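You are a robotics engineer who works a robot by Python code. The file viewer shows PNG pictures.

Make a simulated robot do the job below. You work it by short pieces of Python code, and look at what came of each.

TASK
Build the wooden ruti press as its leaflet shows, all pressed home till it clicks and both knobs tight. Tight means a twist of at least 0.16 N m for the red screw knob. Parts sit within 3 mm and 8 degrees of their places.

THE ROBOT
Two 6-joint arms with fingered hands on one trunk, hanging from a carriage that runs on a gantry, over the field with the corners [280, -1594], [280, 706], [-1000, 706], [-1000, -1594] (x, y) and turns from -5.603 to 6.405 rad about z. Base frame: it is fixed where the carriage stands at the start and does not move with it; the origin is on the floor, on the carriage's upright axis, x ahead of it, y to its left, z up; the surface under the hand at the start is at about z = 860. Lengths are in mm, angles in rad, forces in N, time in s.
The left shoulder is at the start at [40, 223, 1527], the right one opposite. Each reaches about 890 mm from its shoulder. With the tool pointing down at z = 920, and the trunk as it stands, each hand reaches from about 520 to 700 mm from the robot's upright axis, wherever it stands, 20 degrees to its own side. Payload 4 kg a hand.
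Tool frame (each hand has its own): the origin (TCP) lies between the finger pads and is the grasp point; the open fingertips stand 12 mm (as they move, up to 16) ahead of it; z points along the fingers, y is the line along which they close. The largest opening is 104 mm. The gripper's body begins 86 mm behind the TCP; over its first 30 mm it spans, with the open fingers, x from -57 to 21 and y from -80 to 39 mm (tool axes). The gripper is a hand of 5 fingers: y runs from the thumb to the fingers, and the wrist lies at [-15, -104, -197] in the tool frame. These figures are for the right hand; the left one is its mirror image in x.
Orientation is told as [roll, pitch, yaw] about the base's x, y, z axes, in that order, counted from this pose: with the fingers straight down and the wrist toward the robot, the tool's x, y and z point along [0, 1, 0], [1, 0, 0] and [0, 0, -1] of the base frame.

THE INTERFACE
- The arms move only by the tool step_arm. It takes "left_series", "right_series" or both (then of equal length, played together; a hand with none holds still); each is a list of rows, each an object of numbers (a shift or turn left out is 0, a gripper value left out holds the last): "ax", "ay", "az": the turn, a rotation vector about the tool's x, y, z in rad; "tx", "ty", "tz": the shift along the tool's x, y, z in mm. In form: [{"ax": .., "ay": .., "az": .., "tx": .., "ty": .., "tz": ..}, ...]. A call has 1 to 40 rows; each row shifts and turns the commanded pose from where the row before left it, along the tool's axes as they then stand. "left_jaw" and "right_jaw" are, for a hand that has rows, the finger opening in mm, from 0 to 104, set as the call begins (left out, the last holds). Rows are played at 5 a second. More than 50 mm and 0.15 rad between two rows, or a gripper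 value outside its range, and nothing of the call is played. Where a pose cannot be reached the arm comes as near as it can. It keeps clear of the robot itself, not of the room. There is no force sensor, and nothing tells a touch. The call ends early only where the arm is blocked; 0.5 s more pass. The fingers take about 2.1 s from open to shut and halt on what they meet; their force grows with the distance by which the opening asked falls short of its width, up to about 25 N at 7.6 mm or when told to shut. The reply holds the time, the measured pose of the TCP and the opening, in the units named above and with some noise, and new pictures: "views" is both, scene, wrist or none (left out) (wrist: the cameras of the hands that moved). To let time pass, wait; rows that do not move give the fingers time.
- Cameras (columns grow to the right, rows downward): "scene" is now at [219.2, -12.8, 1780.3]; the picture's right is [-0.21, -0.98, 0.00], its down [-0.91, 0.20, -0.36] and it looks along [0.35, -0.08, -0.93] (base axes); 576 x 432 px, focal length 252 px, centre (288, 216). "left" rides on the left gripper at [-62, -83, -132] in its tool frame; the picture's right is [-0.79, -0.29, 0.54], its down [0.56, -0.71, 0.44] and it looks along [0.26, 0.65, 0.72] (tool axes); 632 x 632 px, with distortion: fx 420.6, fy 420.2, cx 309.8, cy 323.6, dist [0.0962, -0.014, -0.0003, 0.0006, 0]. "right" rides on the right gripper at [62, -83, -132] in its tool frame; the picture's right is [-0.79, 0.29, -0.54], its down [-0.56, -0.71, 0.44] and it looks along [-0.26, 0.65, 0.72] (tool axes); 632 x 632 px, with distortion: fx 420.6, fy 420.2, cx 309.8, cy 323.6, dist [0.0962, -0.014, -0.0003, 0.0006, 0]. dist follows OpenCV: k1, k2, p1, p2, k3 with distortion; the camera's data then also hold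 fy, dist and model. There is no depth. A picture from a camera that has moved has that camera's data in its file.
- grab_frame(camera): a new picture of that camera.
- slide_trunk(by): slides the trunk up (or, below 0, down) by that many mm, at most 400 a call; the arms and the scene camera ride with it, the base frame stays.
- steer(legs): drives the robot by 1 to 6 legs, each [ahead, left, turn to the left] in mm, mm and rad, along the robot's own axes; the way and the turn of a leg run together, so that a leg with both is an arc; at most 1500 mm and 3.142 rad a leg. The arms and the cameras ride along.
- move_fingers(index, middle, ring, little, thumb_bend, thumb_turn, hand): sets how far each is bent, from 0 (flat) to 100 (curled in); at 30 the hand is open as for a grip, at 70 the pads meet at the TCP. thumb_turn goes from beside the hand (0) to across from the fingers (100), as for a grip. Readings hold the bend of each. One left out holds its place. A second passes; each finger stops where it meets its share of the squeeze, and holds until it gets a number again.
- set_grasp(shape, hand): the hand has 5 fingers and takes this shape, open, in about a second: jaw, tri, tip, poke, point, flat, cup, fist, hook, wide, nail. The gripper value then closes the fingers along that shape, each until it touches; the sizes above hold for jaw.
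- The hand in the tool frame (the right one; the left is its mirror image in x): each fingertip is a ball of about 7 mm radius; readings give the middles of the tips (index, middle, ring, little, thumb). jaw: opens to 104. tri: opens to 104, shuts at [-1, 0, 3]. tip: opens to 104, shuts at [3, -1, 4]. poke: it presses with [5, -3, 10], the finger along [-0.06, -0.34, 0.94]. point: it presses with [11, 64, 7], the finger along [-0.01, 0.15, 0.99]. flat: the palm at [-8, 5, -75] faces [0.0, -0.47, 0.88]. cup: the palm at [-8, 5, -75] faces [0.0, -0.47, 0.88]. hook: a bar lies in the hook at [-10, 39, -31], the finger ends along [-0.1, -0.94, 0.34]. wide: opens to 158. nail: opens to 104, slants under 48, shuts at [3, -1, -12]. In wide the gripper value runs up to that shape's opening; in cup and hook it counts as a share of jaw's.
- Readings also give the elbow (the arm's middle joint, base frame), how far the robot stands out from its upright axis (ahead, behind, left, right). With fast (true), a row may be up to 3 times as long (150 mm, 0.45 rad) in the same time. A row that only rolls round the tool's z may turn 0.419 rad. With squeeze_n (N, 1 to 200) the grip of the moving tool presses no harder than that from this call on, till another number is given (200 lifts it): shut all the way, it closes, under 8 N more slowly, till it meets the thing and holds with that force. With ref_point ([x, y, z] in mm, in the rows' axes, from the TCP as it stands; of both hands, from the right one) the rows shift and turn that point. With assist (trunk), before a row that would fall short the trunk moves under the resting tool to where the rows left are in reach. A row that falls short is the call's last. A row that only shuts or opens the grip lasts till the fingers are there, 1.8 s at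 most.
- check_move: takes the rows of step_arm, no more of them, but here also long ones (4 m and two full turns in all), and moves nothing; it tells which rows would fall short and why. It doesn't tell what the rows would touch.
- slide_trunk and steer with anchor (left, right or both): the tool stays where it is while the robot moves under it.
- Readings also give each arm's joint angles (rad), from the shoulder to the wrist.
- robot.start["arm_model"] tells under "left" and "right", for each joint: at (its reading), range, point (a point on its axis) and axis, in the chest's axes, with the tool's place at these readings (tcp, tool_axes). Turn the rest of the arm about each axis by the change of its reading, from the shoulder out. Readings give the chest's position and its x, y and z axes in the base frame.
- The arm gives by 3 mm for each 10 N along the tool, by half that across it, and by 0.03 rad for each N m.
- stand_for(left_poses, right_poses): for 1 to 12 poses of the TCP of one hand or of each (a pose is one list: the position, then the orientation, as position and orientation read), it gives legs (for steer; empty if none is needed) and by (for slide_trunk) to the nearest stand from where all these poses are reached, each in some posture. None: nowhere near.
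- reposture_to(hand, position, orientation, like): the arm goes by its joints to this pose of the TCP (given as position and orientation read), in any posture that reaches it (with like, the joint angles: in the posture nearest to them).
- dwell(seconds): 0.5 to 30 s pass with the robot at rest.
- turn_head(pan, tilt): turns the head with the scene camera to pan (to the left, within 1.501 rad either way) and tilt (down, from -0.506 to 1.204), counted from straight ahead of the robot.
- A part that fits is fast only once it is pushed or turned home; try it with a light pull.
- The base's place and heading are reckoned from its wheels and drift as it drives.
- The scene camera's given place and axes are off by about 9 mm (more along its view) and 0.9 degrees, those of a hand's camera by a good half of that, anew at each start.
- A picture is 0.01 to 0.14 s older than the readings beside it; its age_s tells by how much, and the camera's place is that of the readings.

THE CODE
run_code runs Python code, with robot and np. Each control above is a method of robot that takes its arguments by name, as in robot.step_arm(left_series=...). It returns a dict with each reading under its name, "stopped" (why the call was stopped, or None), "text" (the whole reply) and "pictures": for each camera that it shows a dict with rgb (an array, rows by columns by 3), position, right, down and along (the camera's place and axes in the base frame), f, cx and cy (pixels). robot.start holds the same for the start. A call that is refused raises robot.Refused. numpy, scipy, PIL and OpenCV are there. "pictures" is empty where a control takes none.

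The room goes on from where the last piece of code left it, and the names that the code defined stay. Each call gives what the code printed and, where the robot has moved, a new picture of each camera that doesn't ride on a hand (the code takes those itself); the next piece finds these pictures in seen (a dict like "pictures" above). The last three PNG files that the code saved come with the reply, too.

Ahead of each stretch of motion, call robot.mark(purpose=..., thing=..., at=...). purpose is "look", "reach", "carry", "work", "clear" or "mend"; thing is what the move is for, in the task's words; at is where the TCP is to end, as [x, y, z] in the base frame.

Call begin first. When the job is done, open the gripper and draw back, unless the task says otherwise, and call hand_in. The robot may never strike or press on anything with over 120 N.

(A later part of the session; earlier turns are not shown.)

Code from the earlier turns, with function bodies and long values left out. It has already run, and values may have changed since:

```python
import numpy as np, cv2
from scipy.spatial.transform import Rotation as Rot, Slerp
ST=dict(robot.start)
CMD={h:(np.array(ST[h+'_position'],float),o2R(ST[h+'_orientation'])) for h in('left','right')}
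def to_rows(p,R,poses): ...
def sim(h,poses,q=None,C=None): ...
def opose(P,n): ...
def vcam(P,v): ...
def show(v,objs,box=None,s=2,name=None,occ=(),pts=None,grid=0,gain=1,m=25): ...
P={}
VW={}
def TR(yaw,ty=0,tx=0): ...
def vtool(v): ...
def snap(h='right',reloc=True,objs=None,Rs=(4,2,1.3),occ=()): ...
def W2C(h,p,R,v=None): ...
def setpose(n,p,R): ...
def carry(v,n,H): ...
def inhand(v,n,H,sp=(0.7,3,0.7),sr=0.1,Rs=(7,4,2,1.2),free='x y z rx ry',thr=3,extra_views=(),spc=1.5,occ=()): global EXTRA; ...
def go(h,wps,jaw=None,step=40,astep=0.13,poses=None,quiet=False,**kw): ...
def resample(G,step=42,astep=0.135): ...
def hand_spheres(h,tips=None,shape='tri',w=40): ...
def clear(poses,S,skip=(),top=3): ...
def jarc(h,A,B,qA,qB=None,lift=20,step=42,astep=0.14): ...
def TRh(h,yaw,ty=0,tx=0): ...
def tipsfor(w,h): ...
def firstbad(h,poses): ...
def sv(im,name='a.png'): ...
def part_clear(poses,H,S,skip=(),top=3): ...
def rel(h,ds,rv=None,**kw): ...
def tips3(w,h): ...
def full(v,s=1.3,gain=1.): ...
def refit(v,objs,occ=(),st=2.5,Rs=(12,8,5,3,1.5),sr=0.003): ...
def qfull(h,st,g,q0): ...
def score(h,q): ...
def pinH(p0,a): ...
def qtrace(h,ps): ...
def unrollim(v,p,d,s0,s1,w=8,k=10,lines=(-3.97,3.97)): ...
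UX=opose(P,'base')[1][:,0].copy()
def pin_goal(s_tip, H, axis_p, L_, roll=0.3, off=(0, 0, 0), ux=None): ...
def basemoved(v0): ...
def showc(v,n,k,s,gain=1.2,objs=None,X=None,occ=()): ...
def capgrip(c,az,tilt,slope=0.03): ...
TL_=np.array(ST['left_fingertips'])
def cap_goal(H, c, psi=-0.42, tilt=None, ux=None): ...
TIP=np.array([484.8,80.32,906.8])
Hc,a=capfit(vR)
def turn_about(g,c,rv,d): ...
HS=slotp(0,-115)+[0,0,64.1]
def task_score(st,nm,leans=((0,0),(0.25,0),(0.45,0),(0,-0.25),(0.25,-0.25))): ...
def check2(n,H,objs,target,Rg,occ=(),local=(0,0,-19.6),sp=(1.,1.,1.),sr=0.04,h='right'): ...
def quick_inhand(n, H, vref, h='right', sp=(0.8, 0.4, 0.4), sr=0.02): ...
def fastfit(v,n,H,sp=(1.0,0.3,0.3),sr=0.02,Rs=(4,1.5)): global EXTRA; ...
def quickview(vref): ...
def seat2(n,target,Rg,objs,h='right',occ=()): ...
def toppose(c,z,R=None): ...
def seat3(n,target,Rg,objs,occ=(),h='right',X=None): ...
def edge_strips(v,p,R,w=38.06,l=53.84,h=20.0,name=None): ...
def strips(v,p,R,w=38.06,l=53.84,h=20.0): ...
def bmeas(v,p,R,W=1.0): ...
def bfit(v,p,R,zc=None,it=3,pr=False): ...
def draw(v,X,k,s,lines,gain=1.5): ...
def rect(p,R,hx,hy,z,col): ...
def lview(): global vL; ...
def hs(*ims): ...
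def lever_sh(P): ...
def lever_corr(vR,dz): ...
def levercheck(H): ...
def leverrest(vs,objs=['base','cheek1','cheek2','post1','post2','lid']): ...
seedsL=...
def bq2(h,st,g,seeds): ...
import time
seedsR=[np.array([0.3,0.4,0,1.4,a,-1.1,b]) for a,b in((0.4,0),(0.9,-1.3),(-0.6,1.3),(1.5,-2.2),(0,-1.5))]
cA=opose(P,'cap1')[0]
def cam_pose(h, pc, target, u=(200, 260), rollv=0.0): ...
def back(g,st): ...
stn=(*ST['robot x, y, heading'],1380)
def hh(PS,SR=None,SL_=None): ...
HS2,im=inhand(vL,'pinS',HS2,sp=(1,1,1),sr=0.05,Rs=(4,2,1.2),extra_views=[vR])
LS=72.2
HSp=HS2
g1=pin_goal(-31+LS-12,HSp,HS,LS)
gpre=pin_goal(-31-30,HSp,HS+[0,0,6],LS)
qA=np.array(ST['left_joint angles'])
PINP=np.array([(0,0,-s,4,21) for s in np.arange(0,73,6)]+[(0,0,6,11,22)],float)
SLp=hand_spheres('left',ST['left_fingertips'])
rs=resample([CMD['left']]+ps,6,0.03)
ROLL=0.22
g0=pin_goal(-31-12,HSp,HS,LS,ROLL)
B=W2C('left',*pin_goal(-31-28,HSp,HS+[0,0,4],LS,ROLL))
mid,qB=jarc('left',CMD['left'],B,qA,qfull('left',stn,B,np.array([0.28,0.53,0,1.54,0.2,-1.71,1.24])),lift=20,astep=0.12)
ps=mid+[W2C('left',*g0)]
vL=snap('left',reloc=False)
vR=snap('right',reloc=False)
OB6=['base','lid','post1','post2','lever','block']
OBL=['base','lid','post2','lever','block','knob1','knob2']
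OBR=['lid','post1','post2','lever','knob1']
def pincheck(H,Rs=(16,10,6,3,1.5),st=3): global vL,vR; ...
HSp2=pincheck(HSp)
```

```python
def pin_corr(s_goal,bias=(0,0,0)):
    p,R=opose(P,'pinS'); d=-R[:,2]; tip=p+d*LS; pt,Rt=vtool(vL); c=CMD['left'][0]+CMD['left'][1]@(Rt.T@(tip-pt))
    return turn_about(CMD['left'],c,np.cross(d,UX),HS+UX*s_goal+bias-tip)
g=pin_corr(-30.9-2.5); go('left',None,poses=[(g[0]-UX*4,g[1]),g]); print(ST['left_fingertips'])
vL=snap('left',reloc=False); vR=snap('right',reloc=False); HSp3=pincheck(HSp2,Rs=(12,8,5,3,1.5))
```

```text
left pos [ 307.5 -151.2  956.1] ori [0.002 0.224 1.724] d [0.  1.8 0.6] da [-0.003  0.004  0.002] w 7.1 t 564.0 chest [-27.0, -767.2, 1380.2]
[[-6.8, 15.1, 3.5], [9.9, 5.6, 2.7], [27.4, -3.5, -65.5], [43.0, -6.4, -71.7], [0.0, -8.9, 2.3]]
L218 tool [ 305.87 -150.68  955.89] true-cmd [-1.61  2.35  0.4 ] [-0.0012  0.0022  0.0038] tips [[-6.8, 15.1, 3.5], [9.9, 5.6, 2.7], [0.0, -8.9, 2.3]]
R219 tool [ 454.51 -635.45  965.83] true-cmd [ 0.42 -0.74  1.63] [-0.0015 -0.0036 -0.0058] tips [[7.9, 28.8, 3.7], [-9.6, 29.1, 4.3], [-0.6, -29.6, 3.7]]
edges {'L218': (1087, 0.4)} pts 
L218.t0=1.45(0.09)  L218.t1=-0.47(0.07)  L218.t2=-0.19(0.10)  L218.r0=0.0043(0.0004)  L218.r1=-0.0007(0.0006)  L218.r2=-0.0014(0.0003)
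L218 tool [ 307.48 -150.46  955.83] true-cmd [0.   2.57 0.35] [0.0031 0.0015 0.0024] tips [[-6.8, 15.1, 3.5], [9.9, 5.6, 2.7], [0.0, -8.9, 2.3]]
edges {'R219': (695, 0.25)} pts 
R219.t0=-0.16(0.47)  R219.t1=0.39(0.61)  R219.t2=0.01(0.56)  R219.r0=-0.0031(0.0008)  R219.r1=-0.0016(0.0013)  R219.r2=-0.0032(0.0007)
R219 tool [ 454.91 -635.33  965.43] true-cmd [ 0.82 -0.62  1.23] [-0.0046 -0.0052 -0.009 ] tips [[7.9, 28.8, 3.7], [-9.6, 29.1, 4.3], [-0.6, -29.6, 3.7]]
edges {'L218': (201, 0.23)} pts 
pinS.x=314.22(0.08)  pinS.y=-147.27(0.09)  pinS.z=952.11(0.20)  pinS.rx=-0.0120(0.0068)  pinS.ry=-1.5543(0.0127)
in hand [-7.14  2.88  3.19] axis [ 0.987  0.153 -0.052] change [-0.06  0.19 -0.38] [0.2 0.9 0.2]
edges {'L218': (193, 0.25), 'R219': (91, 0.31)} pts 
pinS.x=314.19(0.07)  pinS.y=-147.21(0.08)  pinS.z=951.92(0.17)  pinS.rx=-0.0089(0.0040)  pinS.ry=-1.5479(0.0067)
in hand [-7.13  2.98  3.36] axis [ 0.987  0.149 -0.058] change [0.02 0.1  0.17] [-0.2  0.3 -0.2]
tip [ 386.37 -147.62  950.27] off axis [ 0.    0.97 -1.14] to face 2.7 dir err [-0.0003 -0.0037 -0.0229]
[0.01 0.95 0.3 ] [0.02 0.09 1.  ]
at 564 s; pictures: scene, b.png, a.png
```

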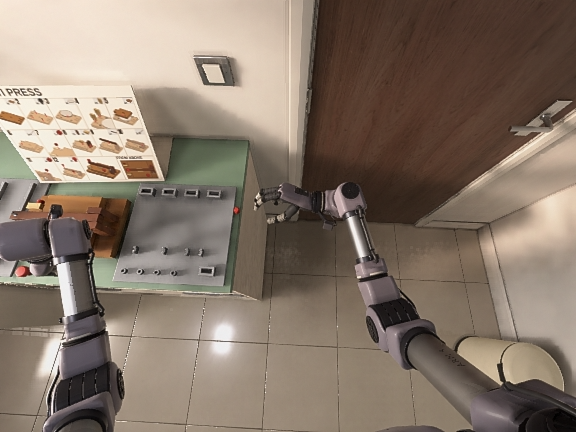

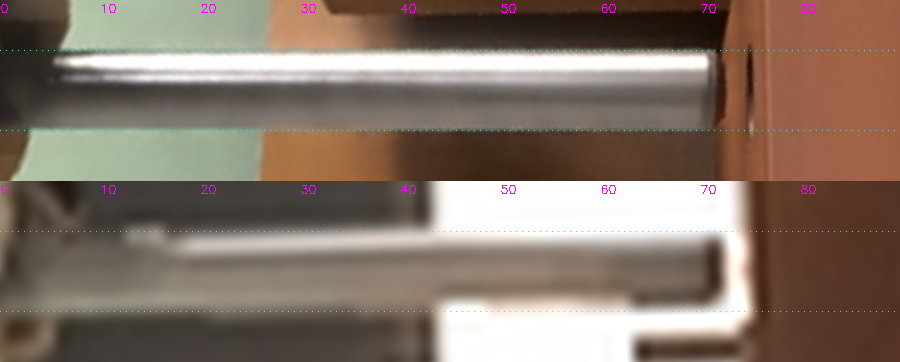

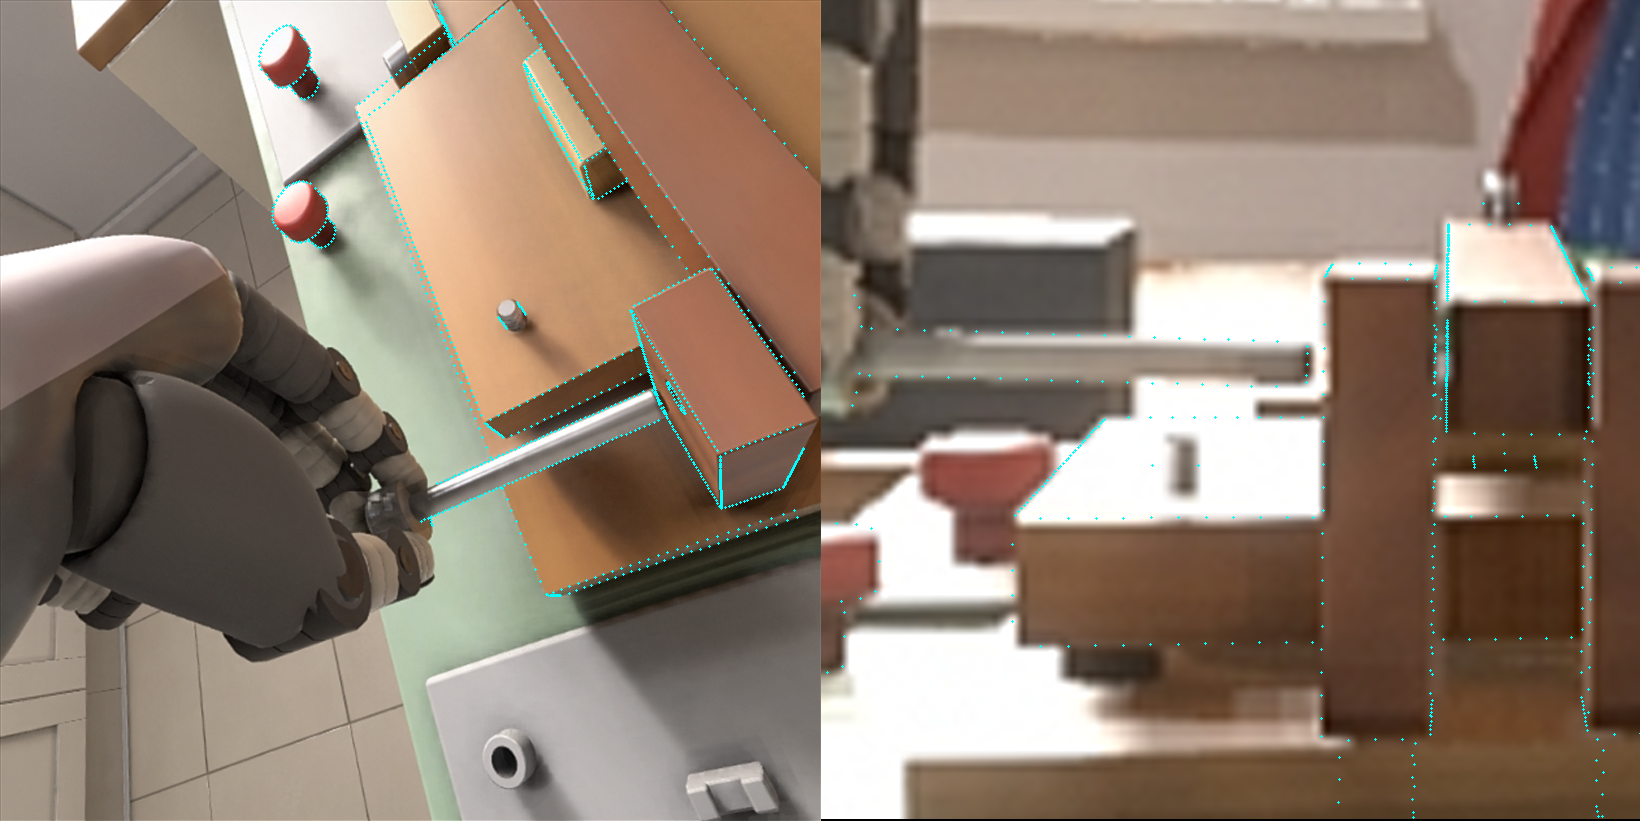

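```python
robot.mark(purpose='work',thing='short pin',at=[370,-152,956])
g=pin_corr(-30.9-2.0,(0,0.3,0.5)); go('left',None,poses=[g,(g[0]+UX*2,g[1]),(g[0]+UX*4.5,g[1])]); print(ST['left_fingertips'])
vL=snap('left',reloc=False); vR=snap('right',reloc=False); HSp4=pincheck(HSp3,Rs=(12,8,5,3,1.5))
```

```text
left pos [ 312.4 -151.6  956. ] ori [-0.027  0.225  1.72 ] d [-0.2  2.4  0.7] da [-0.    -0.002  0.001] w 6.6 t 564.9 chest [-26.8, -767.2, 1380.2]
[[-6.9, 14.2, 4.2], [9.9, 5.6, 2.7], [27.4, -3.5, -65.5], [43.0, -6.4, -71.7], [0.9, -9.2, 1.9]]
L220 tool [ 310.01 -149.74  956.77] true-cmd [-2.56  4.26  1.46] [ 0.0003 -0.0043 -0.0019] tips [[-6.9, 14.2, 4.2], [9.9, 5.6, 2.7], [0.9, -9.2, 1.9]]
R221 tool [ 454.62 -635.05  965.01] true-cmd [ 0.53 -0.34  0.82] [-0.0011 -0.0022 -0.0063] tips [[7.9, 28.8, 3.7], [-9.6, 29.1, 4.3], [-0.6, -29.6, 3.7]]
edges {'L220': (1100, 0.37)} pts 
L220.t0=2.27(0.10)  L220.t1=-2.18(0.07)  L220.t2=-1.55(0.10)  L220.r0=0.0036(0.0004)  L220.r1=-0.0019(0.0006)  L220.r2=-0.0004(0.0003)
L220 tool [ 312.57 -151.38  955.26] true-cmd [ 0.    2.62 -0.06] [ 0.0039 -0.0062 -0.0024] tips [[-6.9, 14.2, 4.2], [9.9, 5.6, 2.7], [0.9, -9.2, 1.9]]
edges {'R221': (700, 0.23)} pts 
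R221.t0=0.11(0.46)  R221.t1=0.32(0.61)  R221.t2=0.27(0.56)  R221.r0=-0.0026(0.0008)  R221.r1=-0.0013(0.0013)  R221.r2=-0.0027(0.0007)
R221 tool [ 455.2  -634.97  964.95] true-cmd [ 1.11 -0.26  0.75] [-0.0037 -0.0035 -0.009 ] tips [[7.9, 28.8, 3.7], [-9.6, 29.1, 4.3], [-0.6, -29.6, 3.7]]
edges {'L220': (185, 0.19)} pts 
pinS.x=319.01(0.34)  pinS.y=-148.23(0.26)  pinS.z=951.15(0.74)  pinS.rx=-0.0284(0.0092)  pinS.ry=-1.5889(0.0162)
in hand [-6.71  3.03  3.74] axis [ 0.985  0.162 -0.05 ] change [0.42 0.05 0.38] [ 0.7 -0.3  0.7]
edges {'R221': (86, 0.21), 'L220': (177, 0.17)} pts 
pinS.x=318.98(0.13)  pinS.y=-148.22(0.10)  pinS.z=951.11(0.25)  pinS.rx=-0.0285(0.0045)  pinS.ry=-1.5890(0.0073)
in hand [-6.68  3.06  3.78] axis [ 0.985  0.162 -0.049] change [0.03 0.03 0.04] [ 0. -0.  0.]
tip [ 391.16 -149.51  952.44] off axis [-0.   -0.91  1.03] to face -2.1 dir err [-0.0003 -0.0159  0.0184]
[0.01 0.95 0.3 ] [-0.02  0.09  1.  ]
at 565 s; pictures: scene, b.png, a.png
```

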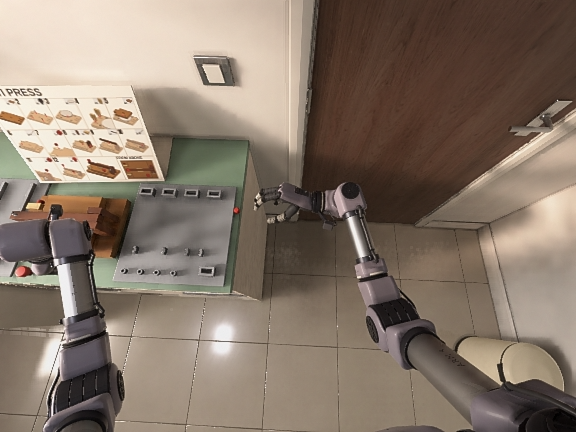

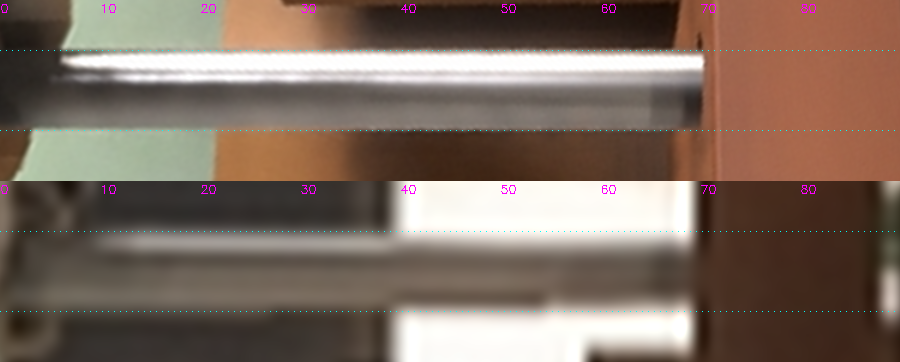

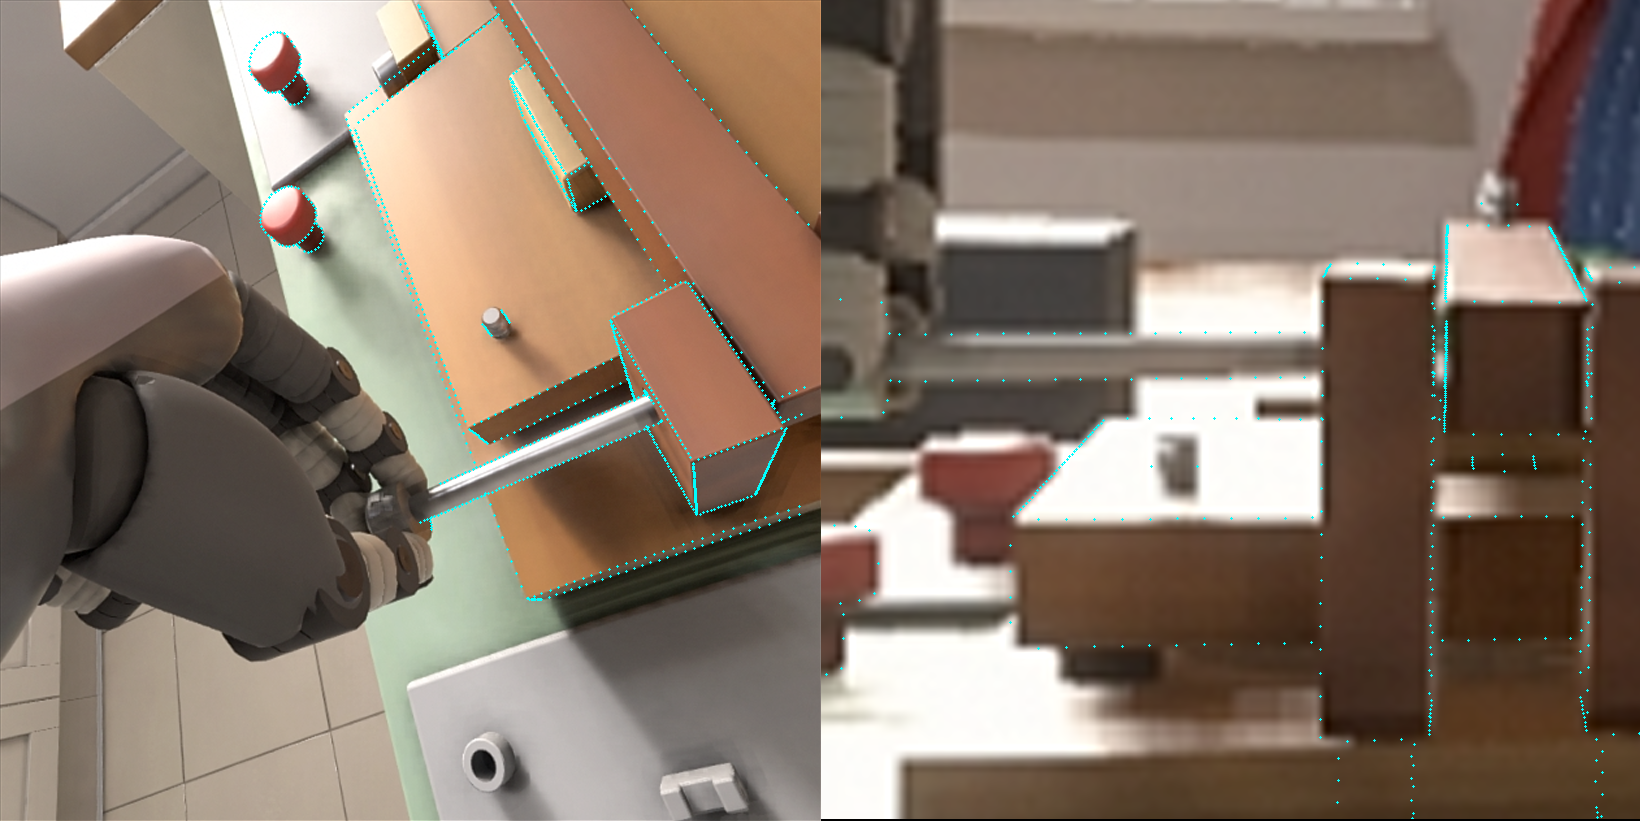

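```python
p,R=opose(P,'pinS'); d=-R[:,2]; pt,Rt=vtool(vL); c=CMD['left'][0]+CMD['left'][1]@(Rt.T@(p-pt))
g=turn_about(CMD['left'],c,0.65*np.cross(d,UX),np.array([0,-0.1,0.1]))
go('left',None,poses=[(g[0]+UX*s,g[1]) for s in(4,10,15,18,20.5)]); print(ST['left_fingertips'])
vL=snap('left',reloc=False); vR=snap('right',reloc=False); HSp5=pincheck(HSp4,Rs=(12,8,5,3,1.5))
```

```text
left pos [ 332.8 -153.4  955.7] ori [-0.014  0.225  1.736] d [-0.4  0.8  0.2] da [-0.002 -0.001  0.003] w 6.6 t 566.4 chest [-27.0, -767.1, 1380.2]
[[-6.9, 14.2, 4.2], [9.9, 5.6, 2.7], [27.4, -3.5, -65.5], [43.0, -6.4, -71.7], [0.9, -9.2, 1.9]]
L222 tool [ 332.66 -152.69  955.65] true-cmd [-0.49  1.52  0.16] [-0.0004 -0.0011  0.0019] tips [[-6.9, 14.2, 4.2], [9.9, 5.6, 2.7], [0.9, -9.2, 1.9]]
R223 tool [ 454.39 -635.04  964.92] true-cmd [ 0.3  -0.33  0.72] [-0.001  -0.002  -0.0062] tips [[7.9, 28.8, 3.7], [-9.6, 29.1, 4.3], [-0.6, -29.6, 3.7]]
edges {'L222': (1066, 0.3)} pts 
L222.t0=0.88(0.09)  L222.t1=0.27(0.07)  L222.t2=0.83(0.10)  L222.r0=0.0005(0.0004)  L222.r1=0.0000(0.0006)  L222.r2=0.0006(0.0002)
L222 tool [ 333.51 -152.39  956.5 ] true-cmd [0.36 1.82 1.01] [ 0.     -0.0011  0.0025] tips [[-6.9, 14.2, 4.2], [9.9, 5.6, 2.7], [0.9, -9.2, 1.9]]
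edges {'R223': (669, 0.25)} pts 
R223.t0=-0.16(0.48)  R223.t1=0.47(0.62)  R223.t2=0.22(0.56)  R223.r0=-0.0025(0.0008)  R223.r1=-0.0023(0.0013)  R223.r2=-0.0032(0.0007)
R223 tool [ 454.83 -634.82  964.86] true-cmd [ 0.74 -0.11  0.66] [-0.0036 -0.0043 -0.0094] tips [[7.9, 28.8, 3.7], [-9.6, 29.1, 4.3], [-0.6, -29.6, 3.7]]
edges {'L222': (169, 0.21)} pts 
pinS.x=338.62(0.05)  pinS.y=-148.31(0.09)  pinS.z=949.84(0.19)  pinS.rx=-0.0216(0.0076)  pinS.ry=-1.6108(0.0133)
in hand [-5.62  4.59  5.87] axis [ 0.983  0.181 -0.014] change [1.05 1.53 2.1 ] [ 1.  -1.9  1.1]
edges {'R223': (77, 0.66), 'L222': (165, 0.19)} pts 
pinS.x=338.61(0.05)  pinS.y=-148.30(0.08)  pinS.z=949.89(0.16)  pinS.rx=-0.0251(0.0050)  pinS.ry=-1.6164(0.0073)
in hand [-5.62  4.58  5.82] axis [ 0.983  0.184 -0.009] change [ 0.01 -0.   -0.05] [ 0.2 -0.3  0.2]
tip [ 410.73 -149.42  953.2 ] off axis [-0.   -0.78  1.79] to face -21.7 dir err [-0.0012 -0.0135  0.0458]
[0.   0.95 0.3 ] [-0.04  0.09  1.  ]
at 566 s; pictures: scene, b.png, a.png
```

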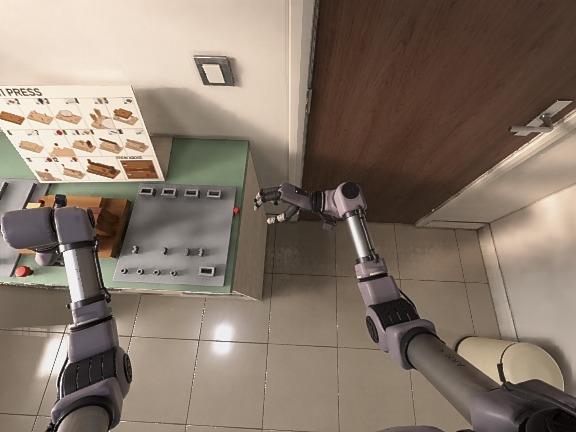

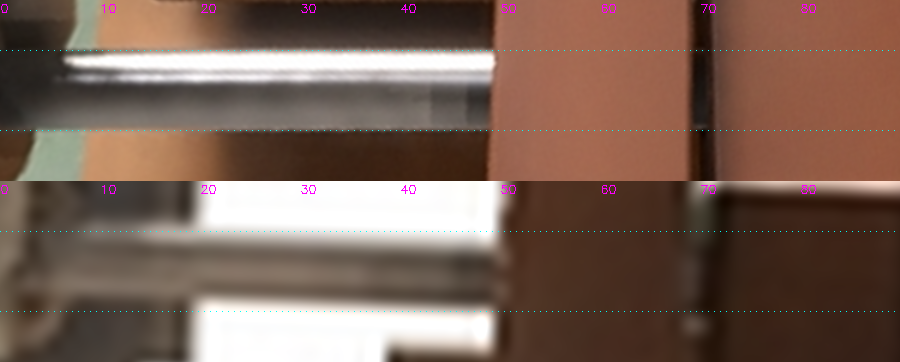

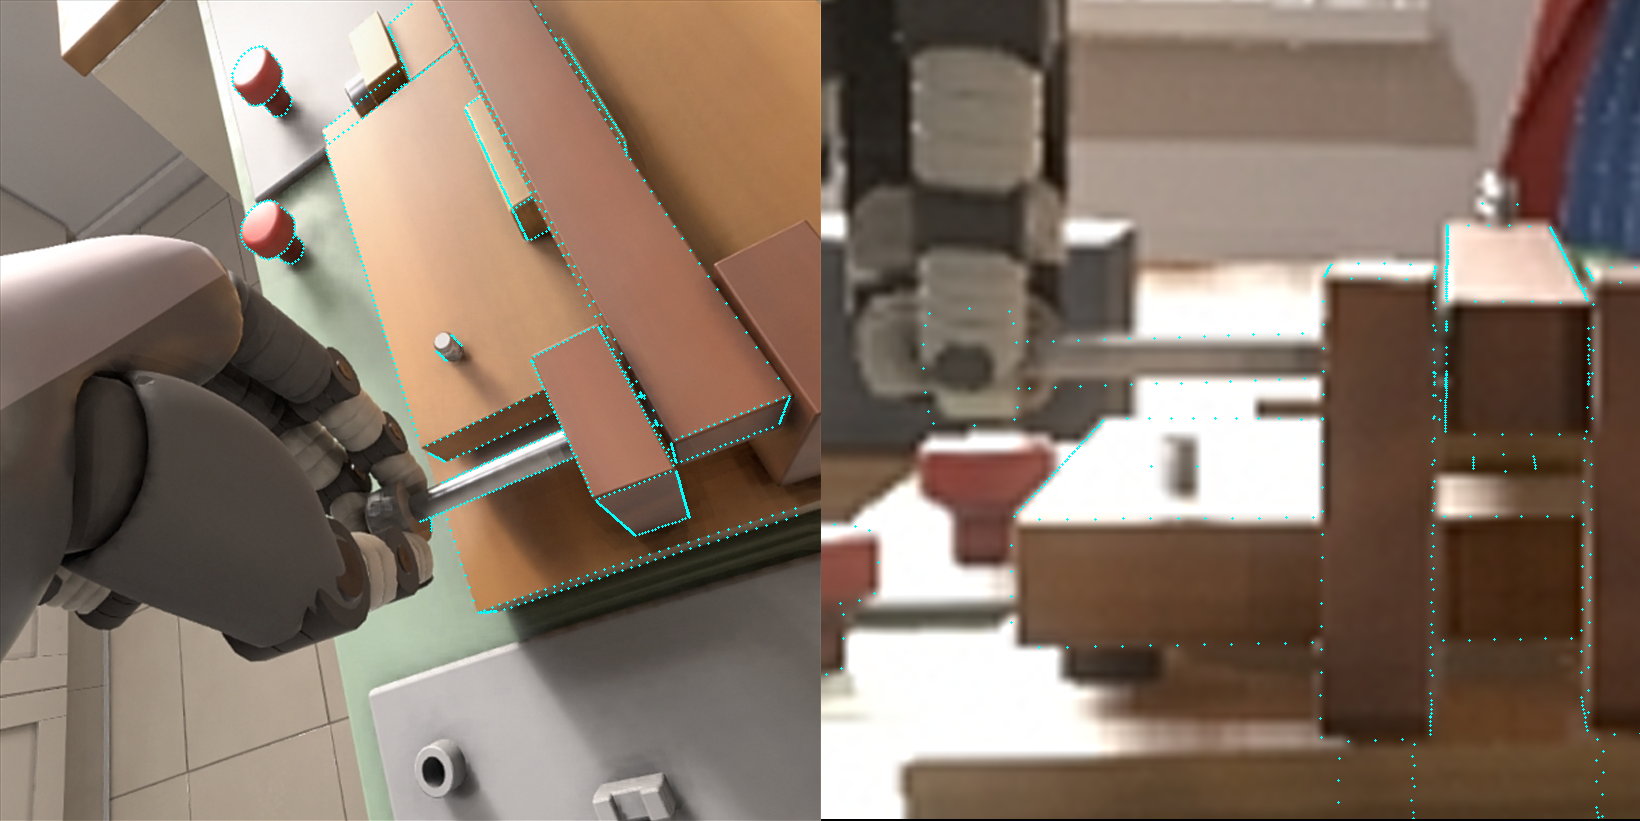

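```python
rel('left',[UX*s for s in(6,13,19,22,25)]); print(ST['left_fingertips'])
vL=snap('left',reloc=False); vR=snap('right',reloc=False)
OBL=['base','lid','post1','post2','lever','block','knob1','knob2']
def pinsee(H):
    carry(vL,'pinS',H); refit(vL,OBL,occ=['pinS'],st=3,Rs=(12,8,5,3,1.5)); refit(vR,OBR,occ=['pinS'],st=0.7,Rs=(4,2.5,1.3)); carry(vL,'pinS',H)
    print('pin by hand',(opose(P,'pinS')[0]-HS).round(2))
    sv(hs(show(vL,OBL+['pinS'],s=1.3,gain=1.2),showc(vR,'pinS',50,8.2,1.2,objs=OBR+['pinS'],X=HS+[-20,0,-10])),'a.png')
pinsee(HSp4)
```

```text
left pos [ 357.9 -154.3  957.1] ori [-0.015  0.226  1.734] d [-0.3 -0.   1.6] da [-0.003 -0.002  0.002] w 6.5 t 567.7 chest [-26.9, -767.2, 1380.2]
[[-6.9, 14.2, 4.2], [9.9, 5.6, 2.7], [27.4, -3.5, -65.5], [43.0, -6.4, -71.7], [0.0, -9.6, 2.2]]
L224 tool [ 356.48 -152.25  957.45] true-cmd [-1.68  2.01  1.96] [-0.0022 -0.0015  0.0004] tips [[-6.9, 14.2, 4.2], [9.9, 5.6, 2.7], [0.0, -9.6, 2.2]]
R225 tool [ 454.51 -635.15  964.9 ] true-cmd [ 0.42 -0.44  0.71] [-0.0012 -0.0021 -0.0063] tips [[7.9, 28.8, 3.7], [-9.6, 29.1, 4.3], [-0.6, -29.6, 3.7]]
edges {'L224': (1331, 0.31)} pts 
L224.t0=1.93(0.07)  L224.t1=-0.69(0.05)  L224.t2=-0.81(0.07)  L224.r0=0.0026(0.0003)  L224.r1=-0.0004(0.0004)  L224.r2=0.0003(0.0002)
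L224 tool [ 358.46 -152.59  956.73] true-cmd [0.3  1.67 1.23] [ 0.0004 -0.0019  0.0007] tips [[-6.9, 14.2, 4.2], [9.9, 5.6, 2.7], [0.0, -9.6, 2.2]]
edges {'R225': (663, 0.21)} pts 
R225.t0=0.12(0.48)  R225.t1=0.50(0.62)  R225.t2=0.44(0.56)  R225.r0=-0.0028(0.0008)  R225.r1=-0.0009(0.0013)  R225.r2=-0.0030(0.0007)
R225 tool [ 455.14 -634.91  964.95] true-cmd [ 1.05 -0.2   0.76] [-0.004  -0.003  -0.0094] tips [[7.9, 28.8, 3.7], [-9.6, 29.1, 4.3], [-0.6, -29.6, 3.7]]
pin by hand [-55.21  -0.7    1.06]
at 568 s; pictures: scene, a.png
```

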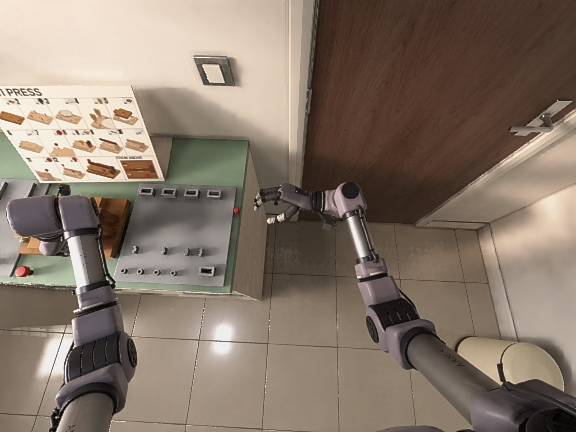

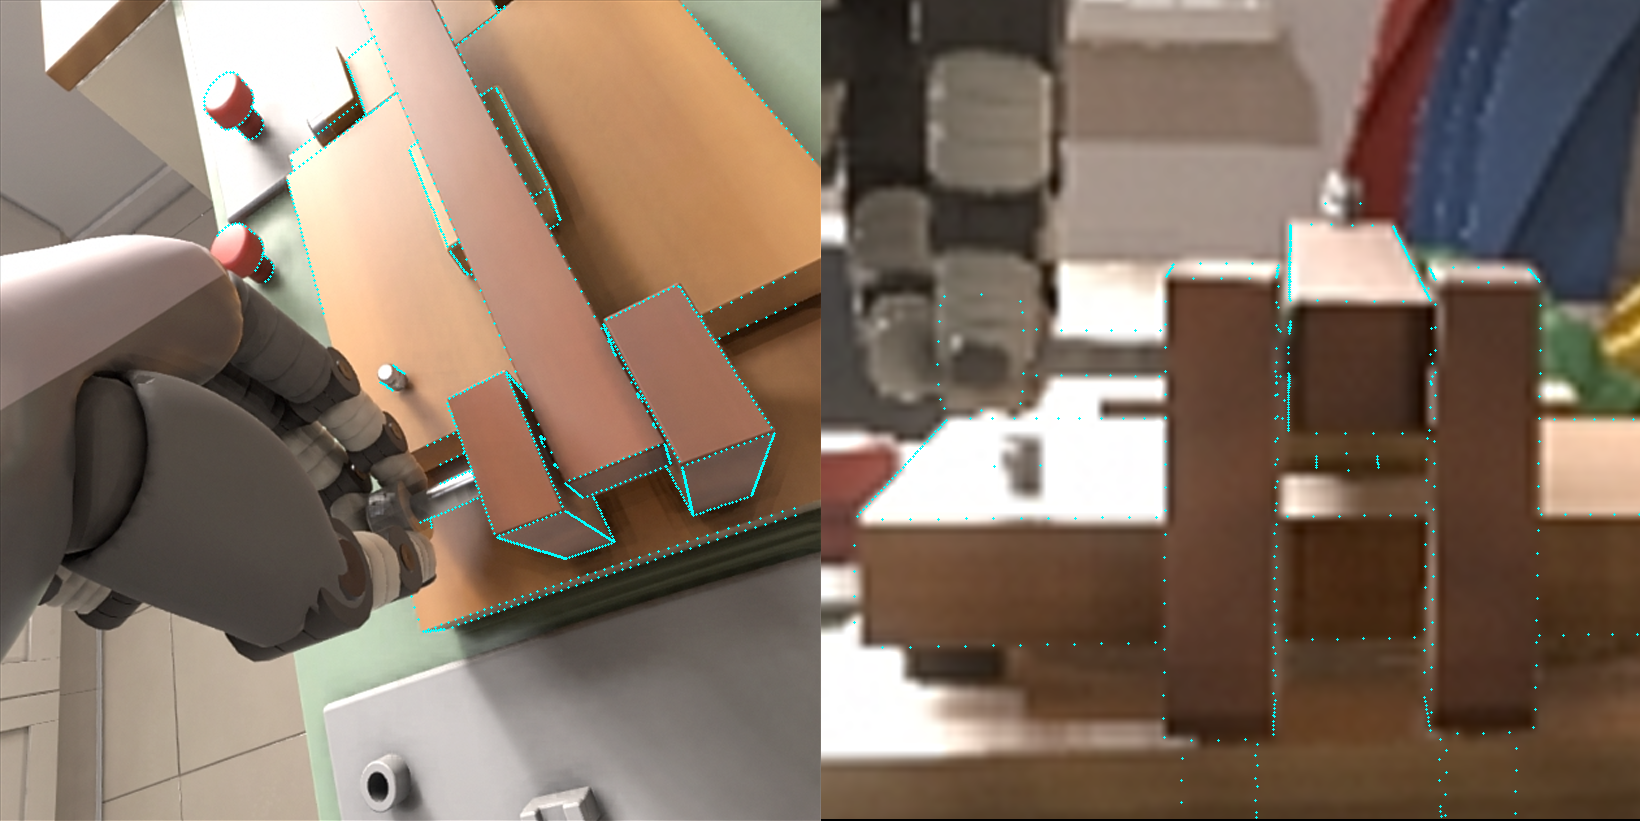

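```python
rel('left',[UX*s+[0,0.3,-0.3] for s in(6,12,17)]); print(ST['left_fingertips']); print({k:x for k,x in ST.items() if 'left' in k})
vL=snap('left',reloc=False); vR=snap('right',reloc=False); pinsee(HSp4)
```

```text
left pos [ 376.1 -153.5  956. ] ori [-0.013  0.226  1.735] d [0.9 0.5 0.8] da [-0.003 -0.     0.002] w 6.5 t 568.8 chest [-27.0, -767.2, 1380.2]
[[-6.9, 14.2, 4.2], [9.9, 5.6, 2.7], [27.4, -3.5, -65.5], [43.0, -6.4, -71.7], [0.0, -9.6, 2.2]]
{'left_position': [376.1, -153.5, 956.0], 'left_orientation': [-0.013, 0.226, 1.735], 'left_gripper_width': 6.5, 'left_shape': 'tri', 'left_bend': [64.0, 70.0, 100.0, 100.0, 67.0, 100.0], 'left_fingertips': [[-6.9, 14.2, 4.2], [9.9, 5.6, 2.7], [27.4, -3.5, -65.5], [43.0, -6.4, -71.7], [0.0, -9.6, 2.2]], 'left_joint angles': [0.536, 0.321, 0.0, 1.215, -0.131, -1.653, 1.304], 'left_elbow': [110.0, -385.5, 1114.2], 'trunk travel left (down, up)': [-553.0, 247.0], "left joints allow a turn about the tool's z of": [2.443, -0.873]}
L226 tool [ 372.89 -151.33  956.05] true-cmd [-2.26  2.67  0.86] [-0.0014 -0.0019  0.0017] tips [[-6.9, 14.2, 4.2], [9.9, 5.6, 2.7], [0.0, -9.6, 2.2]]
R227 tool [ 454.3  -635.05  964.91] true-cmd [ 0.21 -0.34  0.72] [-0.0011 -0.0019 -0.0063] tips [[7.9, 28.8, 3.7], [-9.6, 29.1, 4.3], [-0.6, -29.6, 3.7]]
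edges {'L226': (1364, 0.31)} pts 
L226.t0=2.87(0.08)  L226.t1=-1.29(0.06)  L226.t2=-0.22(0.08)  L226.r0=0.0029(0.0003)  L226.r1=0.0008(0.0005)  L226.r2=-0.0007(0.0002)
L226 tool [ 375.67 -152.16  956.01] true-cmd [0.51 1.83 0.82] [ 0.0015 -0.0011  0.001 ] tips [[-6.9, 14.2, 4.2], [9.9, 5.6, 2.7], [0.0, -9.6, 2.2]]
edges {'R227': (663, 0.24)} pts 
R227.t0=0.12(0.48)  R227.t1=0.45(0.62)  R227.t2=0.36(0.56)  R227.r0=-0.0027(0.0008)  R227.r1=-0.0016(0.0013)  R227.r2=-0.0031(0.0007)
R227 tool [ 454.97 -634.86  964.92] true-cmd [ 0.88 -0.15  0.73] [-0.0038 -0.0035 -0.0094] tips [[7.9, 28.8, 3.7], [-9.6, 29.1, 4.3], [-0.6, -29.6, 3.7]]
pin by hand [-38.    -0.26   0.34]
at 569 s; pictures: scene, a.png
```

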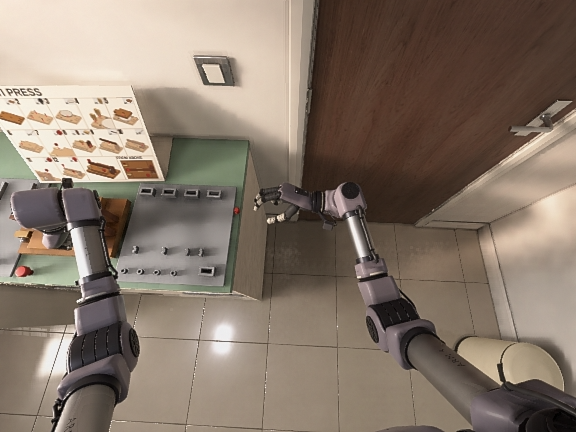

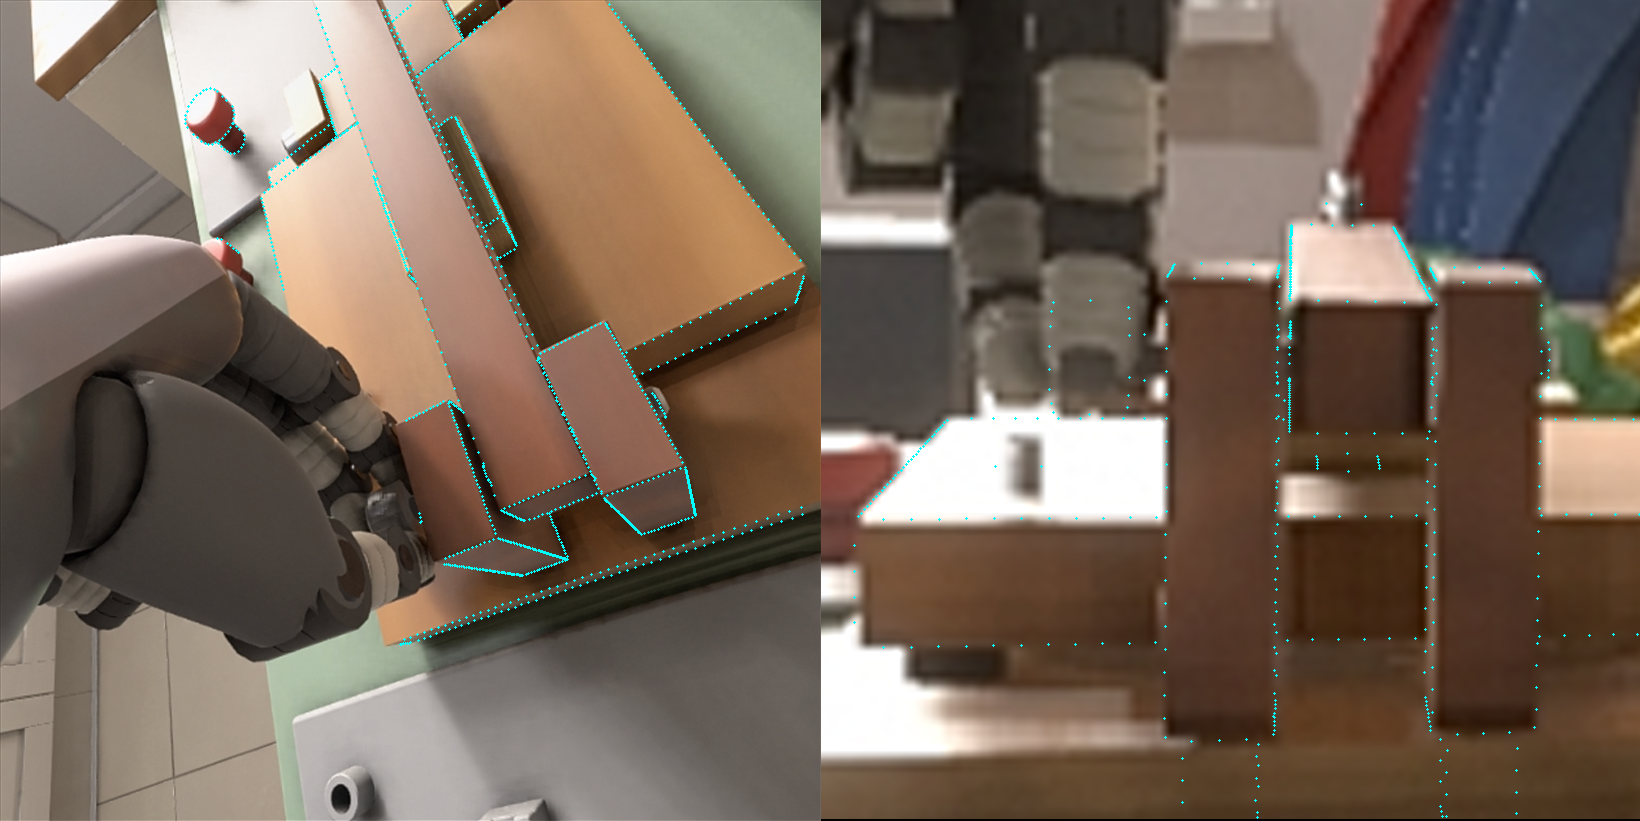

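```python
setpose('pinS',*pinH(HS+UX*-38.0,-UX))
for w in('L155','L157','R156','R158','R160'):
    print(w,VW[w]['cmd'][0].round(1),np.round(Rot.from_matrix(VW[w]['cmd'][1]@TR(0).T).as_euler('xyz'),2),vcam(P,w)['position'].round())
print(TL_,TIP,Hc)
sv(hs(full('L155',0.85),full('L157',0.85),full('R158',0.85)))
```

```text
L155 [211.3 127.7 970. ] [-0.3  -0.37 -0.07] [  81.  115. 1070.]
L157 [336.7  74.4 909.4] [-0.45 -0.98 -0.16] [176. 101. 919.]
R156 [499.3  78.2 905.7] [0.44 0.49 1.32] [ 500.   73. 1070.]
R158 [492.3  77.8 905.3] [0.44 0.49 1.32] [ 493.   72. 1068.]
R160 [480.7  77.7 905.9] [0.44 0.49 1.27] [ 485.   73. 1070.]
[[ -6.    5.2   4.3]
 [  9.6   0.    2.2]
 [ 26.9  -5.3 -66.3]
 [ 43.   -6.6 -69.8]
 [ -0.2  -1.9   1.8]] [484.8   80.32 906.8 ] (array([11.76441067, -2.83078943,  3.80991839]), array([[-0.51465016, -0.23074698, -0.82576694],
       [-0.67853844,  0.69836825,  0.2277441 ],
       [ 0.52413815,  0.67752315, -0.51598603]]))
at 569 s; pictures: a.png
```

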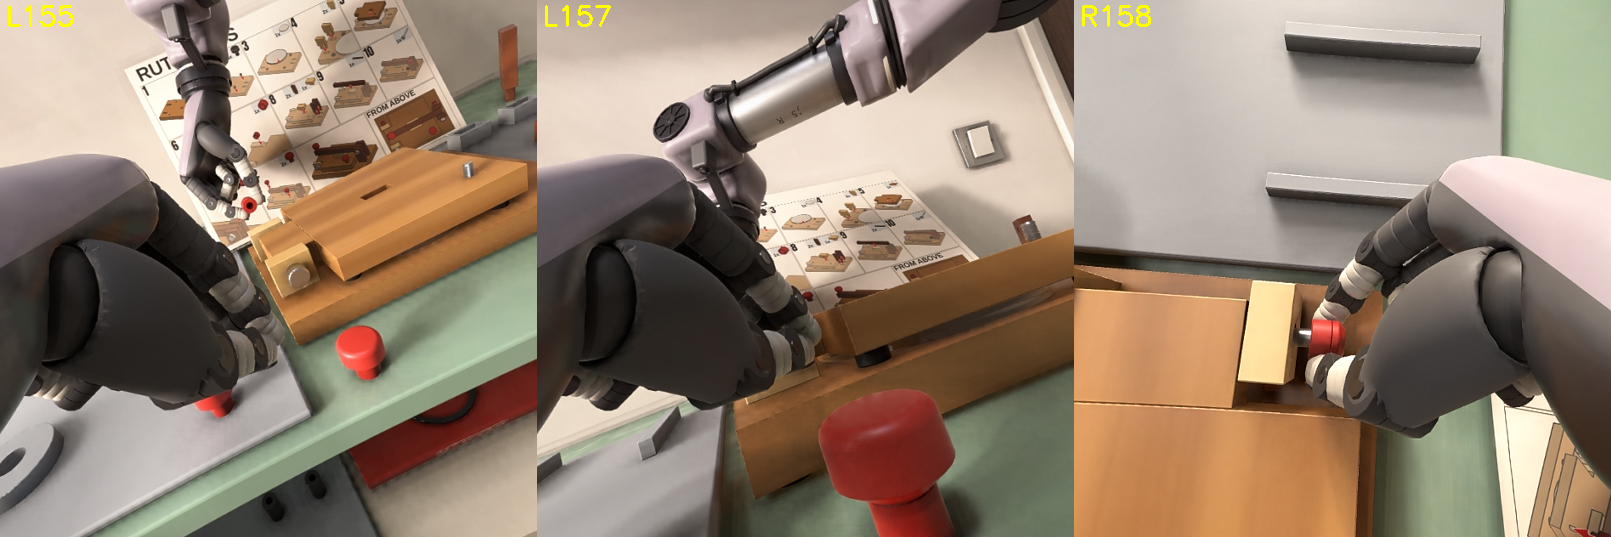

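```python
def lback2(gap,o=(-0.55,0.25,-1.03),dy=0,dz=0):
    R=TRh('left',*o); return HS+UX*(-30.9-12-7-gap)+[0,dy,dz]-R@TL_[1],R
TIPS=HS+UX*(-30.9+72.2)
gC1=cap_goal(Hc,TIPS+UX*12+[0,0,35]); gC2=cap_goal(Hc,TIPS-UX*10); gK=capgrip(cA+[0,0,10.8],3.04,-1.08,0.02); gK2=(gK[0]+[0,0,60],gK[1])
sR=np.array([-0.1,0.4,0,1.6,1.6,-1.3,-2.6])
qc=bq2('right',(40,-530,0.95,1380),gC2,seedsR+[np.array([0.3,0.2,0,1.3,1.0,-1.2,-0.5])]); print(qc)
ql=bq2('left',(40,-530,0.95,1380),lback2(0),seedsL+[np.array([0.3,0.2,0,1.3,1.4,-1.2,-2])]); print(ql)
res=[]; t0=time.time()
for x in(-20,20,60,100,140):
  for y in(-500,-540,-580,-620,-660):
    for hd in(0.6,0.7,0.8,0.95,1.1):
      st=(x,y,hd,1380); s1=min(score('right',qfull('right',st,g,sR)) for g in(gK,gK2))
      if s1<0.08: continue
      s2=min(score('right',qfull('right',st,g,qc[1])) for g in(gC1,gC2))
      if s2<0.08: continue
      s3=max((score('left',qfull('left',st,lback2(0,o),ql[1])),o) for o in((-0.55,0.25,-1.03),(-0.7,0.25,-1.03),(-0.55,0.25,-0.8),(-0.4,0.25,-1.03),(-0.7,0.5,-0.8)))
      res.append((round(float(min(s1,s2,s3[0])),2),st,round(float(s1),2),round(float(s2),2),round(float(s3[0]),2),s3[1]))
for r in sorted(res,key=lambda r:-r[0])[:10]: print(r)
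print(time.time()-t0)
```

```text
(np.float64(0.16518323271267177), array([ 0.62466465, -0.12970498,  0.        ,  1.2109097 ,  0.28518148, -1.73729645,  0.01168147]))
(np.float64(0.1301679756313317), array([ 0.36707757, -0.07666305,  0.        ,  1.15213174,  1.60802845, -1.44885746, -1.38305686]))
6.464926481246948
at 569 s; pictures: none, as the robot has not moved
```

```python
res=[]; t0=time.time()
for x in(0,40,80,120,160):
  for y in(-440,-480,-520,-560):
    for hd in(0.8,0.95,1.1,1.25):
     for z in(1380,):
      st=(x,y,hd,z); s2=min(score('right',qfull('right',st,g,qc[1])) for g in(gC1,gC2))
      if s2<0.1: continue
      s3=max((score('left',qfull('left',st,lback2(0,o),ql[1])),o) for o in((-0.55,0.25,-1.03),(-0.7,0.25,-1.03),(-0.7,0.5,-0.8),(-0.9,0.5,-1.0)))
      res.append((round(float(min(s2,s3[0])),2),st,round(float(s2),2),round(float(s3[0]),2),s3[1]))
for r in sorted(res,key=lambda r:-r[0])[:10]: print(r)
res=[]
for x in(-30,10,50,90):
  for y in(-660,-710,-760):
    for hd in(0.27,0.45,0.6,0.75,0.9):
      st=(x,y,hd,1380); qs=[qfull('right',st,g,sR) for g in(gK,gK2)]; res.append((round(float(min(score('right',q) for q in qs)),2),st,None if qs[0] is None else qs[0].round(2).tolist()))
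for r in sorted(res,key=lambda r:-r[0])[:8]: print(r)
print([r for r in res if r[1][:3]==(-30,-760,0.27)],time.time()-t0)
```

```text
(0.2, (0, -560, 0.95, 1380), 0.27, 0.2, (-0.55, 0.25, -1.03))
(0.17, (0, -520, 0.95, 1380), 0.23, 0.17, (-0.7, 0.25, -1.03))
(0.17, (40, -560, 0.95, 1380), 0.17, 0.22, (-0.7, 0.5, -0.8))
(0.16, (0, -520, 0.8, 1380), 0.16, 0.24, (-0.7, 0.25, -1.03))
(0.16, (40, -520, 0.95, 1380), 0.16, 0.16, (-0.7, 0.25, -1.03))
(0.15, (0, -480, 0.8, 1380), 0.15, 0.21, (-0.9, 0.5, -1.0))
(0.14, (40, -560, 1.1, 1380), 0.2, 0.14, (-0.55, 0.25, -1.03))
(0.14, (80, -560, 1.1, 1380), 0.17, 0.14, (-0.55, 0.25, -1.03))
(0.11, (0, -440, 0.8, 1380), 0.12, 0.11, (-0.9, 0.5, -1.0))
(0.1, (40, -520, 1.1, 1380), 0.14, 0.1, (-0.7, 0.25, -1.03))
(0.4, (90, -760, 0.9, 1380), [-0.1, 0.37, 0.0, 1.64, 1.68, -1.24, -2.61])
(0.38, (90, -710, 0.75, 1380), [-0.05, 0.31, 0.0, 1.62, 1.62, -1.4, -2.62])
(0.37, (90, -760, 0.75, 1380), [0.04, 0.19, 0.0, 1.55, 1.5, -1.43, -2.6])
(0.36, (50, -760, 0.75, 1380), [0.14, 0.24, 0.0, 1.41, 1.55, -1.45, -2.64])
(0.36, (50, -760, 0.9, 1380), [-0.01, 0.42, 0.0, 1.52, 1.75, -1.28, -2.65])
(0.35, (90, -660, 0.6, 1380), [0.0, 0.25, 0.0, 1.58, 1.57, -1.56, -2.65])
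(0.34, (50, -710, 0.75, 1380), [0.05, 0.35, 0.0, 1.49, 1.67, -1.44, -2.66])
(0.33, (50, -710, 0.6, 1380), [0.19, 0.17, 0.0, 1.36, 1.48, -1.59, -2.68])
[(-1.0, (-30, -760, 0.27, 1380), None)] 3.4437038898468018
at 569 s; pictures: none, as the robot has not moved
```

```python
stK=(50,-710,0.72,1380); stC=(-5,-555,0.95,1380)
x0,y0,h0=ST['robot x, y, heading']
gKh=(gK[0]+[0,-10,50],gK[1]); hR=back(gKh,stK); qB=qfull('right',stK,gKh,sR)
psR,_=jarc('right',CMD['right'],hR,np.array(ST['right_joint angles']),qB,lift=0,astep=0.14)
p,R=CMD['left']; R2=TRh('left',1.1,0,0.1)
psL=[(p+[-6,0,0],R),(p+[-20,-1,2],R),(p+[-42,-4,14],R)]
G=[psL[-1],(p+[-75,-40,50],R2)]; psL+=resample(G,40,0.1)
print(len(psR),len(psL),sim('right',psR),sim('left',psL)); n=len(psR); psL+=[psL[-1]]*(n-len(psL))
t=robot.check_move(right_series=to_rows(*CMD['right'],psR),left_series=to_rows(*CMD['left'],psL))['text']; print(t[:100])
ST30=hand_spheres('right',tipsfor(30,'right')); print(clear(psR,ST30),clear(psL,hand_spheres('left',tips3(28,'left'))))
qtrace('right',psR)
```

```text
13 10 {'margin': np.float64(0.19), 'err': np.float64(0.0), 'jump': np.float64(0.14), 'q': array([ 0.02,  0.39,  0.  ,  1.67,  1.69, -1.44, -2.51])} {'margin': np.float64(0.25), 'err': np.float64(0.0), 'jump': np.float64(0.13), 'q': array([ 0.13,  0.51,  0.  ,  1.9 ,  0.1 , -1.66,  0.89])}
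every row is in reach
left fingertips at the last pose, as now bent (base frame): [[313.0, -184.0, 1
[(137.6, 'env0', 14, 0), (137.9, 'cap1', 10, 0), (187.6, 'sock4', 10, 0)] [(-1.7, 'pinS', 10, 0), (8.3, 'post2', 10, 0), (24.1, 'lid', 10, 0)]
[[ 454.   -647.    961.      0.24    0.01    1.43    1.55   -1.31   -1.01    0.19    0.  ]
 [ 453.   -660.    959.      0.22    0.04    1.46    1.56   -1.32   -1.13    0.22    0.  ]
 [ 452.   -673.    956.      0.2     0.07    1.5     1.57   -1.33   -1.24    0.25    0.  ]
 [ 452.   -686.    953.      0.17    0.09    1.53    1.58   -1.34   -1.36    0.27    0.  ]
 [ 451.   -699.    950.      0.16    0.12    1.56    1.59   -1.35   -1.48    0.3     0.  ]
 [ 451.   -712.    947.      0.14    0.15    1.59    1.61   -1.36   -1.6     0.33    0.  ]
 [ 450.   -726.    944.      0.12    0.18    1.61    1.62   -1.37   -1.72    0.36    0.  ]
 [ 450.   -740.    941.      0.1     0.22    1.63    1.63   -1.38   -1.84    0.4     0.  ]
 [ 449.   -754.    938.      0.08    0.25    1.65    1.64   -1.39   -1.97    0.43    0.  ]
 [ 448.   -769.    935.      0.06    0.28    1.66    1.65   -1.4    -2.1     0.46    0.  ]
 [ 448.   -784.    932.      0.05    0.32    1.67    1.67   -1.42   -2.23    0.5     0.  ]
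 [ 447.   -799.    928.      0.03    0.36    1.67    1.68   -1.43   -2.37    0.54    0.  ]
 [ 446.   -815.    925.      0.02    0.39    1.67    1.69   -1.44   -2.51    0.49    0.  ]]
at 569 s; pictures: scene
```

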